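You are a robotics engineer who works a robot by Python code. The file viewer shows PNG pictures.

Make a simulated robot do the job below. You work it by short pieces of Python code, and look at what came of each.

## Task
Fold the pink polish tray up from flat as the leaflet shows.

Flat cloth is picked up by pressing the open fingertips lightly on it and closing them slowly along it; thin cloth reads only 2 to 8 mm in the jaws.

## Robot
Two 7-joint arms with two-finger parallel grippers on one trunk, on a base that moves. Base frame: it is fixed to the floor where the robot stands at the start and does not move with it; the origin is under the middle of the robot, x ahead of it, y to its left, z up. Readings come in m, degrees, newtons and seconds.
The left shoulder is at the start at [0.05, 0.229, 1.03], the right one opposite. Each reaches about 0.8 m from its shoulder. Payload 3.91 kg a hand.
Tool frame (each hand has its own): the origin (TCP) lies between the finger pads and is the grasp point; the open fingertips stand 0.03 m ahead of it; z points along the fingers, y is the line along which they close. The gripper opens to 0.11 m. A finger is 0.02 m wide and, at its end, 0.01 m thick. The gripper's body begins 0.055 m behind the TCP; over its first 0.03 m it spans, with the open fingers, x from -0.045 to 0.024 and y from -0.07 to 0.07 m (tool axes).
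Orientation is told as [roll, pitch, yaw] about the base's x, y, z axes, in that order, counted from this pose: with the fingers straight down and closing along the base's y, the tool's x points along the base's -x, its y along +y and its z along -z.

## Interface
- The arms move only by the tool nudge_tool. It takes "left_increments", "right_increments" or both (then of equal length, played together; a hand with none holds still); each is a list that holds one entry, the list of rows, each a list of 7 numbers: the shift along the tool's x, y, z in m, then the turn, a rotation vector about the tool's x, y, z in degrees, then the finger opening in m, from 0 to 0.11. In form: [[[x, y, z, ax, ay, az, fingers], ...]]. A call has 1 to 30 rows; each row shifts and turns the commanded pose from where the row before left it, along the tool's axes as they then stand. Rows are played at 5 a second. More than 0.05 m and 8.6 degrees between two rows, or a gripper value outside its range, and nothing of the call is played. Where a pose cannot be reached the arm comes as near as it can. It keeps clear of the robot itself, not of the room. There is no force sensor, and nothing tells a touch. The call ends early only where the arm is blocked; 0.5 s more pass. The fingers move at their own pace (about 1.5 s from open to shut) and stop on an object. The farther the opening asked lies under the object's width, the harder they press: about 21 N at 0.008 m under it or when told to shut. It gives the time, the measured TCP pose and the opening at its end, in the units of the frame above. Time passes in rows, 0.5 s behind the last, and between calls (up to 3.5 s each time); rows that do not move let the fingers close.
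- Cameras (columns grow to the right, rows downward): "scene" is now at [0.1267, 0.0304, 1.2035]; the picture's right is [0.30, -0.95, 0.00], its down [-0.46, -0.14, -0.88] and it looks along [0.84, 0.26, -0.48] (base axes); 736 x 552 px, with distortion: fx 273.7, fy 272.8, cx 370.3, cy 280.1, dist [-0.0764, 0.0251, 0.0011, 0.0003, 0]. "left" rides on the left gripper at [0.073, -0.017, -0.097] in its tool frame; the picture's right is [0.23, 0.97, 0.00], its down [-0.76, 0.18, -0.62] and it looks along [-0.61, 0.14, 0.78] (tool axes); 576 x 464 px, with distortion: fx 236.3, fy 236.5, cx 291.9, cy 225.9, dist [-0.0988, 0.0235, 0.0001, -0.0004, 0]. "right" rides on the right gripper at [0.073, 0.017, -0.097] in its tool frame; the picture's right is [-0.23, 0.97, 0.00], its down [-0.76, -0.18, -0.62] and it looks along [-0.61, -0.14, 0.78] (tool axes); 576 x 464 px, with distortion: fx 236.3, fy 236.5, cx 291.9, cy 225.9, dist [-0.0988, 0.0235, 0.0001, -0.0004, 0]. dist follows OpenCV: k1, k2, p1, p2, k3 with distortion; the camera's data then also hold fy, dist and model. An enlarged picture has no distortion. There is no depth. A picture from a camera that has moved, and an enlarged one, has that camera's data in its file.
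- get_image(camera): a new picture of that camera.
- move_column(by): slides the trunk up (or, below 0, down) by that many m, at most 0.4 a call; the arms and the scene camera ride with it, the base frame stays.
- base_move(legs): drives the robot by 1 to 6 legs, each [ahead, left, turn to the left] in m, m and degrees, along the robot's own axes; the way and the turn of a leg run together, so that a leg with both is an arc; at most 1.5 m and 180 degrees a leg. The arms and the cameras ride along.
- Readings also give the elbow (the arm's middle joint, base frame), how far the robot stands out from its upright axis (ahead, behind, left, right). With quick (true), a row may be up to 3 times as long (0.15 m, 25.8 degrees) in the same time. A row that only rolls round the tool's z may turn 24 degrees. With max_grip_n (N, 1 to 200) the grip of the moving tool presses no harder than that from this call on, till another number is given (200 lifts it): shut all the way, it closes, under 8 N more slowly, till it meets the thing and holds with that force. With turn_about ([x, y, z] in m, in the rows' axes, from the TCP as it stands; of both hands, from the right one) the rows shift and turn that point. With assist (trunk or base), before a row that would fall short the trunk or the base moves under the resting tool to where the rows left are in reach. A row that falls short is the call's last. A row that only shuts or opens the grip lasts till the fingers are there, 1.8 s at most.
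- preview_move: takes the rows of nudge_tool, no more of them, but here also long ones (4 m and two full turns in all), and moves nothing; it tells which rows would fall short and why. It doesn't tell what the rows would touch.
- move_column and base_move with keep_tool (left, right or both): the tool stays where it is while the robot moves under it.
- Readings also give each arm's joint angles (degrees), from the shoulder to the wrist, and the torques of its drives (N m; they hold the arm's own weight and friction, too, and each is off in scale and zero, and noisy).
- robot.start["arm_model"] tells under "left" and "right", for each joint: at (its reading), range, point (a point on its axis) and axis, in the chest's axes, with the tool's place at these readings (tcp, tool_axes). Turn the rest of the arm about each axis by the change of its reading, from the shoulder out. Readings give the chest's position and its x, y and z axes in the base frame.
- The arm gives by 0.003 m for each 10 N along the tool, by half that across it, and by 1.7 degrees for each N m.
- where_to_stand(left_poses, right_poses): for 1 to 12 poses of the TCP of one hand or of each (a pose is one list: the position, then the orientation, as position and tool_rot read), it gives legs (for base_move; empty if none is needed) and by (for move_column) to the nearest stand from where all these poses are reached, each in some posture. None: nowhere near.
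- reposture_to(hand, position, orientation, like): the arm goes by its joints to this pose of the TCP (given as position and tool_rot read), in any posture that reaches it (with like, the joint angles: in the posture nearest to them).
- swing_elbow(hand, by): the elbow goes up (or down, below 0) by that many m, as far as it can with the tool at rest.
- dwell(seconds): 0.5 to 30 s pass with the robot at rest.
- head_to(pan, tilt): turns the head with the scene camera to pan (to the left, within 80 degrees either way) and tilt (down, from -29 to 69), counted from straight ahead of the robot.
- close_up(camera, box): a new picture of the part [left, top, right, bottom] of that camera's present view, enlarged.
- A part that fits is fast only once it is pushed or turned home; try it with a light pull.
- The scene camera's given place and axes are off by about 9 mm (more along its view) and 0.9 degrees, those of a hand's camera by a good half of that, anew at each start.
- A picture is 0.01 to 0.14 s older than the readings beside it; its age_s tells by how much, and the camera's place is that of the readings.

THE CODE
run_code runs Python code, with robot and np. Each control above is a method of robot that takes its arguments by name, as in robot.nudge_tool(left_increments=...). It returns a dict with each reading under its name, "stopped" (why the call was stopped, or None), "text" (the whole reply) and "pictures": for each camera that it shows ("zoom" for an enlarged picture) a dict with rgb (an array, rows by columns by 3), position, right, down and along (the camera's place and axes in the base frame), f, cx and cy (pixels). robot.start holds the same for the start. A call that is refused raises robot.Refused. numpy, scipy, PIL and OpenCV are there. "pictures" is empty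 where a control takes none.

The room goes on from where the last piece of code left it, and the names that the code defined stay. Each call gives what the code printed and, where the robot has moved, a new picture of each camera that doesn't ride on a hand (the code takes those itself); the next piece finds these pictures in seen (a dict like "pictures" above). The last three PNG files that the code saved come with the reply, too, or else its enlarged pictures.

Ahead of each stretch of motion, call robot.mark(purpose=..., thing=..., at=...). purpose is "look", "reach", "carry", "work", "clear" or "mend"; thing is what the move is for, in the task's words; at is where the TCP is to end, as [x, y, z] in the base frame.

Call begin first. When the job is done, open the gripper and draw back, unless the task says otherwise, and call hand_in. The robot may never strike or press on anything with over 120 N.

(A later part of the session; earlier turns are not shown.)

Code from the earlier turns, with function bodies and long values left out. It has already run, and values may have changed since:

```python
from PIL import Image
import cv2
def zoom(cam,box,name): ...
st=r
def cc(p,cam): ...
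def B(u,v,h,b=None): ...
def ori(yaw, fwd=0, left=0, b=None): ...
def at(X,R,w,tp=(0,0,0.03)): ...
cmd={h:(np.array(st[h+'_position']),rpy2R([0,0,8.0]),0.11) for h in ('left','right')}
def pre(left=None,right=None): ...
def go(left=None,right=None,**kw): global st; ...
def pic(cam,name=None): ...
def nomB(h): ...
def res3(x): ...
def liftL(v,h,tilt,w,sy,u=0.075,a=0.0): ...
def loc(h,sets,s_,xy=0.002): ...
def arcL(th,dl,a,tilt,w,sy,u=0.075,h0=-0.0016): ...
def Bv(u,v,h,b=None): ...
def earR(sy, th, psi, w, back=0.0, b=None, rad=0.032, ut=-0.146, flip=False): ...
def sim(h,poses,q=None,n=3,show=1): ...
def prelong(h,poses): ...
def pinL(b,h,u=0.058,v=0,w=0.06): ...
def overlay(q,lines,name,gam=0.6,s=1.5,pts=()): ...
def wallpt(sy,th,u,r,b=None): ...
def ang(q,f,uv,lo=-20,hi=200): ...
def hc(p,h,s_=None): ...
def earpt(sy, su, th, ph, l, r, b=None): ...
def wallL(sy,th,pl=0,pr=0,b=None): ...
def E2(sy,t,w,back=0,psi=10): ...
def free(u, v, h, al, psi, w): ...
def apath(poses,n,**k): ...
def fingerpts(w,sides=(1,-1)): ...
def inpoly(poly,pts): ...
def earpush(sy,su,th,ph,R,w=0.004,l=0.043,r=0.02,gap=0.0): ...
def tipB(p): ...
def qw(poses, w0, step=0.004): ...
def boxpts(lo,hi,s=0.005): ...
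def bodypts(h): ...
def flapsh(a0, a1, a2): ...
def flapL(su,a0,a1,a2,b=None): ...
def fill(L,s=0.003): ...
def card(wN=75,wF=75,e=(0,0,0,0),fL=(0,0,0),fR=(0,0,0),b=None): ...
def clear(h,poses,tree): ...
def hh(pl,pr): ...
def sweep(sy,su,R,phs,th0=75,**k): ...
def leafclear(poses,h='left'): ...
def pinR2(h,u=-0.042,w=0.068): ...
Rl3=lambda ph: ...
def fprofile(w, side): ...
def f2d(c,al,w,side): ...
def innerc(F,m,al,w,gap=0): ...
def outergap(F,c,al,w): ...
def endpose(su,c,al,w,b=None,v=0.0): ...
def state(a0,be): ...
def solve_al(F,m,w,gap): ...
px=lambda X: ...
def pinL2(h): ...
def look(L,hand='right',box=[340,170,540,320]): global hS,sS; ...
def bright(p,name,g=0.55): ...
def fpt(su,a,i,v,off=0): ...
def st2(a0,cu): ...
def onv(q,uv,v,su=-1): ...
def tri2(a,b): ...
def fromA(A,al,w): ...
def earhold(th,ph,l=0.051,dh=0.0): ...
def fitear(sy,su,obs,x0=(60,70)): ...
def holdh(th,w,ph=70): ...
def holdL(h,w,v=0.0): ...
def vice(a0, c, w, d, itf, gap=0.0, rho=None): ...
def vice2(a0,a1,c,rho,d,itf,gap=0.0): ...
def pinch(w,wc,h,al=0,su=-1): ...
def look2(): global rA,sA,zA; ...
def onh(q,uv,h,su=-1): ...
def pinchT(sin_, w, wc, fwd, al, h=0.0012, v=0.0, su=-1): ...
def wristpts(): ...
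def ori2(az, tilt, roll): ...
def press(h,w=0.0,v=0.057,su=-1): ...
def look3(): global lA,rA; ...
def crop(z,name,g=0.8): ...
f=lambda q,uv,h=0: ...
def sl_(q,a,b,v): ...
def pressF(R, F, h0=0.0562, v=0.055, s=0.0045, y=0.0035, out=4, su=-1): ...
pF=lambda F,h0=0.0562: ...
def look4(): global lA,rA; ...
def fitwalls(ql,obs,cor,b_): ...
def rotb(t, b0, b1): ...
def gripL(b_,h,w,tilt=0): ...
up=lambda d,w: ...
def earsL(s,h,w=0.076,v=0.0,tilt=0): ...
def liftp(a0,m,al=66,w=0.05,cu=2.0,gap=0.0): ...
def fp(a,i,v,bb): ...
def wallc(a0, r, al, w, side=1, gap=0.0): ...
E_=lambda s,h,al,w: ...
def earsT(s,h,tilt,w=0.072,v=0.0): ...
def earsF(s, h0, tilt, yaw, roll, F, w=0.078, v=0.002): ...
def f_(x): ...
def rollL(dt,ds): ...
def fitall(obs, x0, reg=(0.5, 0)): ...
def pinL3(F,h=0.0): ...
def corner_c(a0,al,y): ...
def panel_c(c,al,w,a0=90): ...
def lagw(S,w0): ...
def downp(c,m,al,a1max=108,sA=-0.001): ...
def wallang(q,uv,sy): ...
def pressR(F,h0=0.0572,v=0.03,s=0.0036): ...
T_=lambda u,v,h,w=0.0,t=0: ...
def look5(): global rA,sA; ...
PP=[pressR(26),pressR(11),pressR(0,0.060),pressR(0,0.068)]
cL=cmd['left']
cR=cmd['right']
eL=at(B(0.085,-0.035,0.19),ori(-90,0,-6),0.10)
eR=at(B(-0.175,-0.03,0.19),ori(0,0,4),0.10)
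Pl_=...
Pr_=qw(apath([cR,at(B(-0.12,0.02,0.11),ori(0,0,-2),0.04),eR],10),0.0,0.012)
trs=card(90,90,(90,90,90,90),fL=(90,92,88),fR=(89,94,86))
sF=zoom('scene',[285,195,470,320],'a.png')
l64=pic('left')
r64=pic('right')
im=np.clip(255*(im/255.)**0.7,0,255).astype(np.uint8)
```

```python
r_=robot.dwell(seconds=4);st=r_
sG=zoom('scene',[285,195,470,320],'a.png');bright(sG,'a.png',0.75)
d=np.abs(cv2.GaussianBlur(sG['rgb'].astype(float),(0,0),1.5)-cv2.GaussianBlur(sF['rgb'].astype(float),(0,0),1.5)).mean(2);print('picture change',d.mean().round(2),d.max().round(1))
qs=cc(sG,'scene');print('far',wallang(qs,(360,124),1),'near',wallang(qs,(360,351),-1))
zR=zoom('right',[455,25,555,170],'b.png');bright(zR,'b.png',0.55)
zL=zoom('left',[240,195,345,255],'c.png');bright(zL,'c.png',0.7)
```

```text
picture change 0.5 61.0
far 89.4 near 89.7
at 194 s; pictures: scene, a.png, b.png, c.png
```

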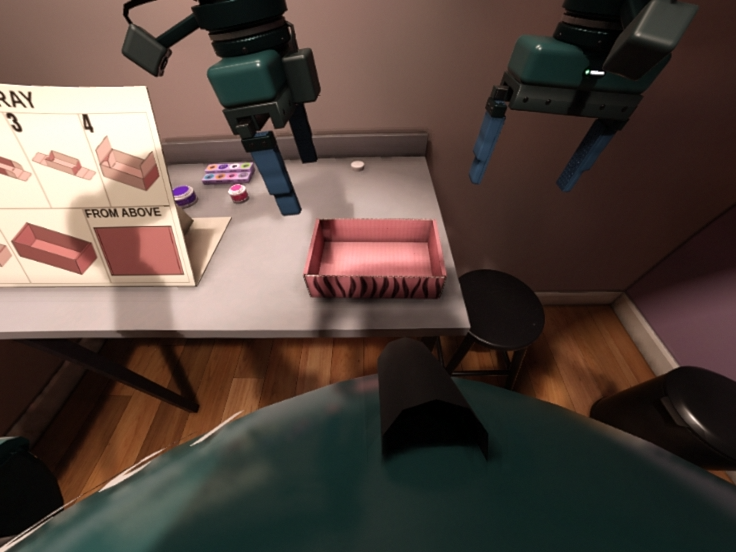

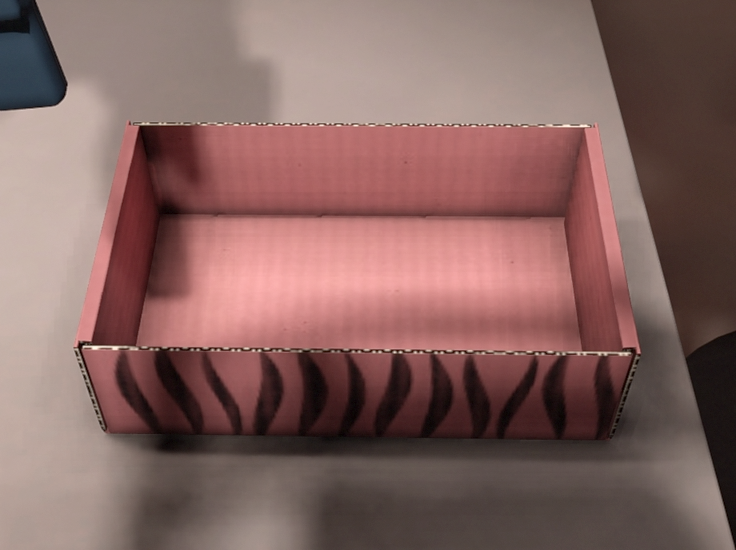

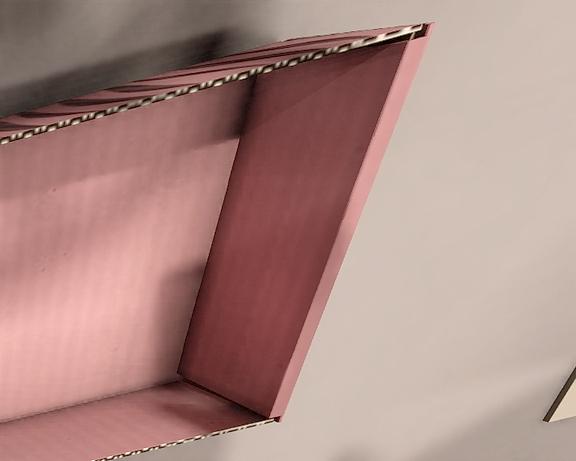

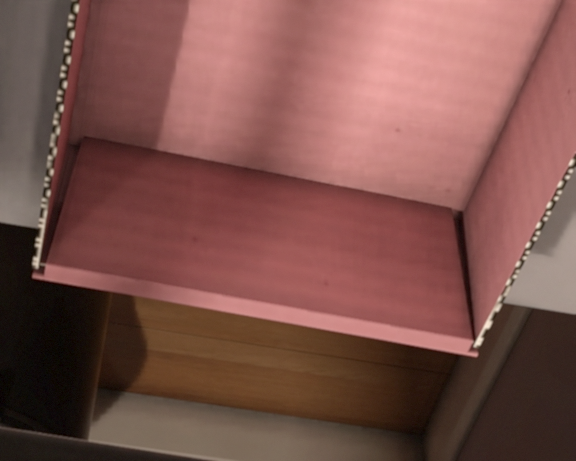

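Request:
hand_in()

```text
Handed in.
```

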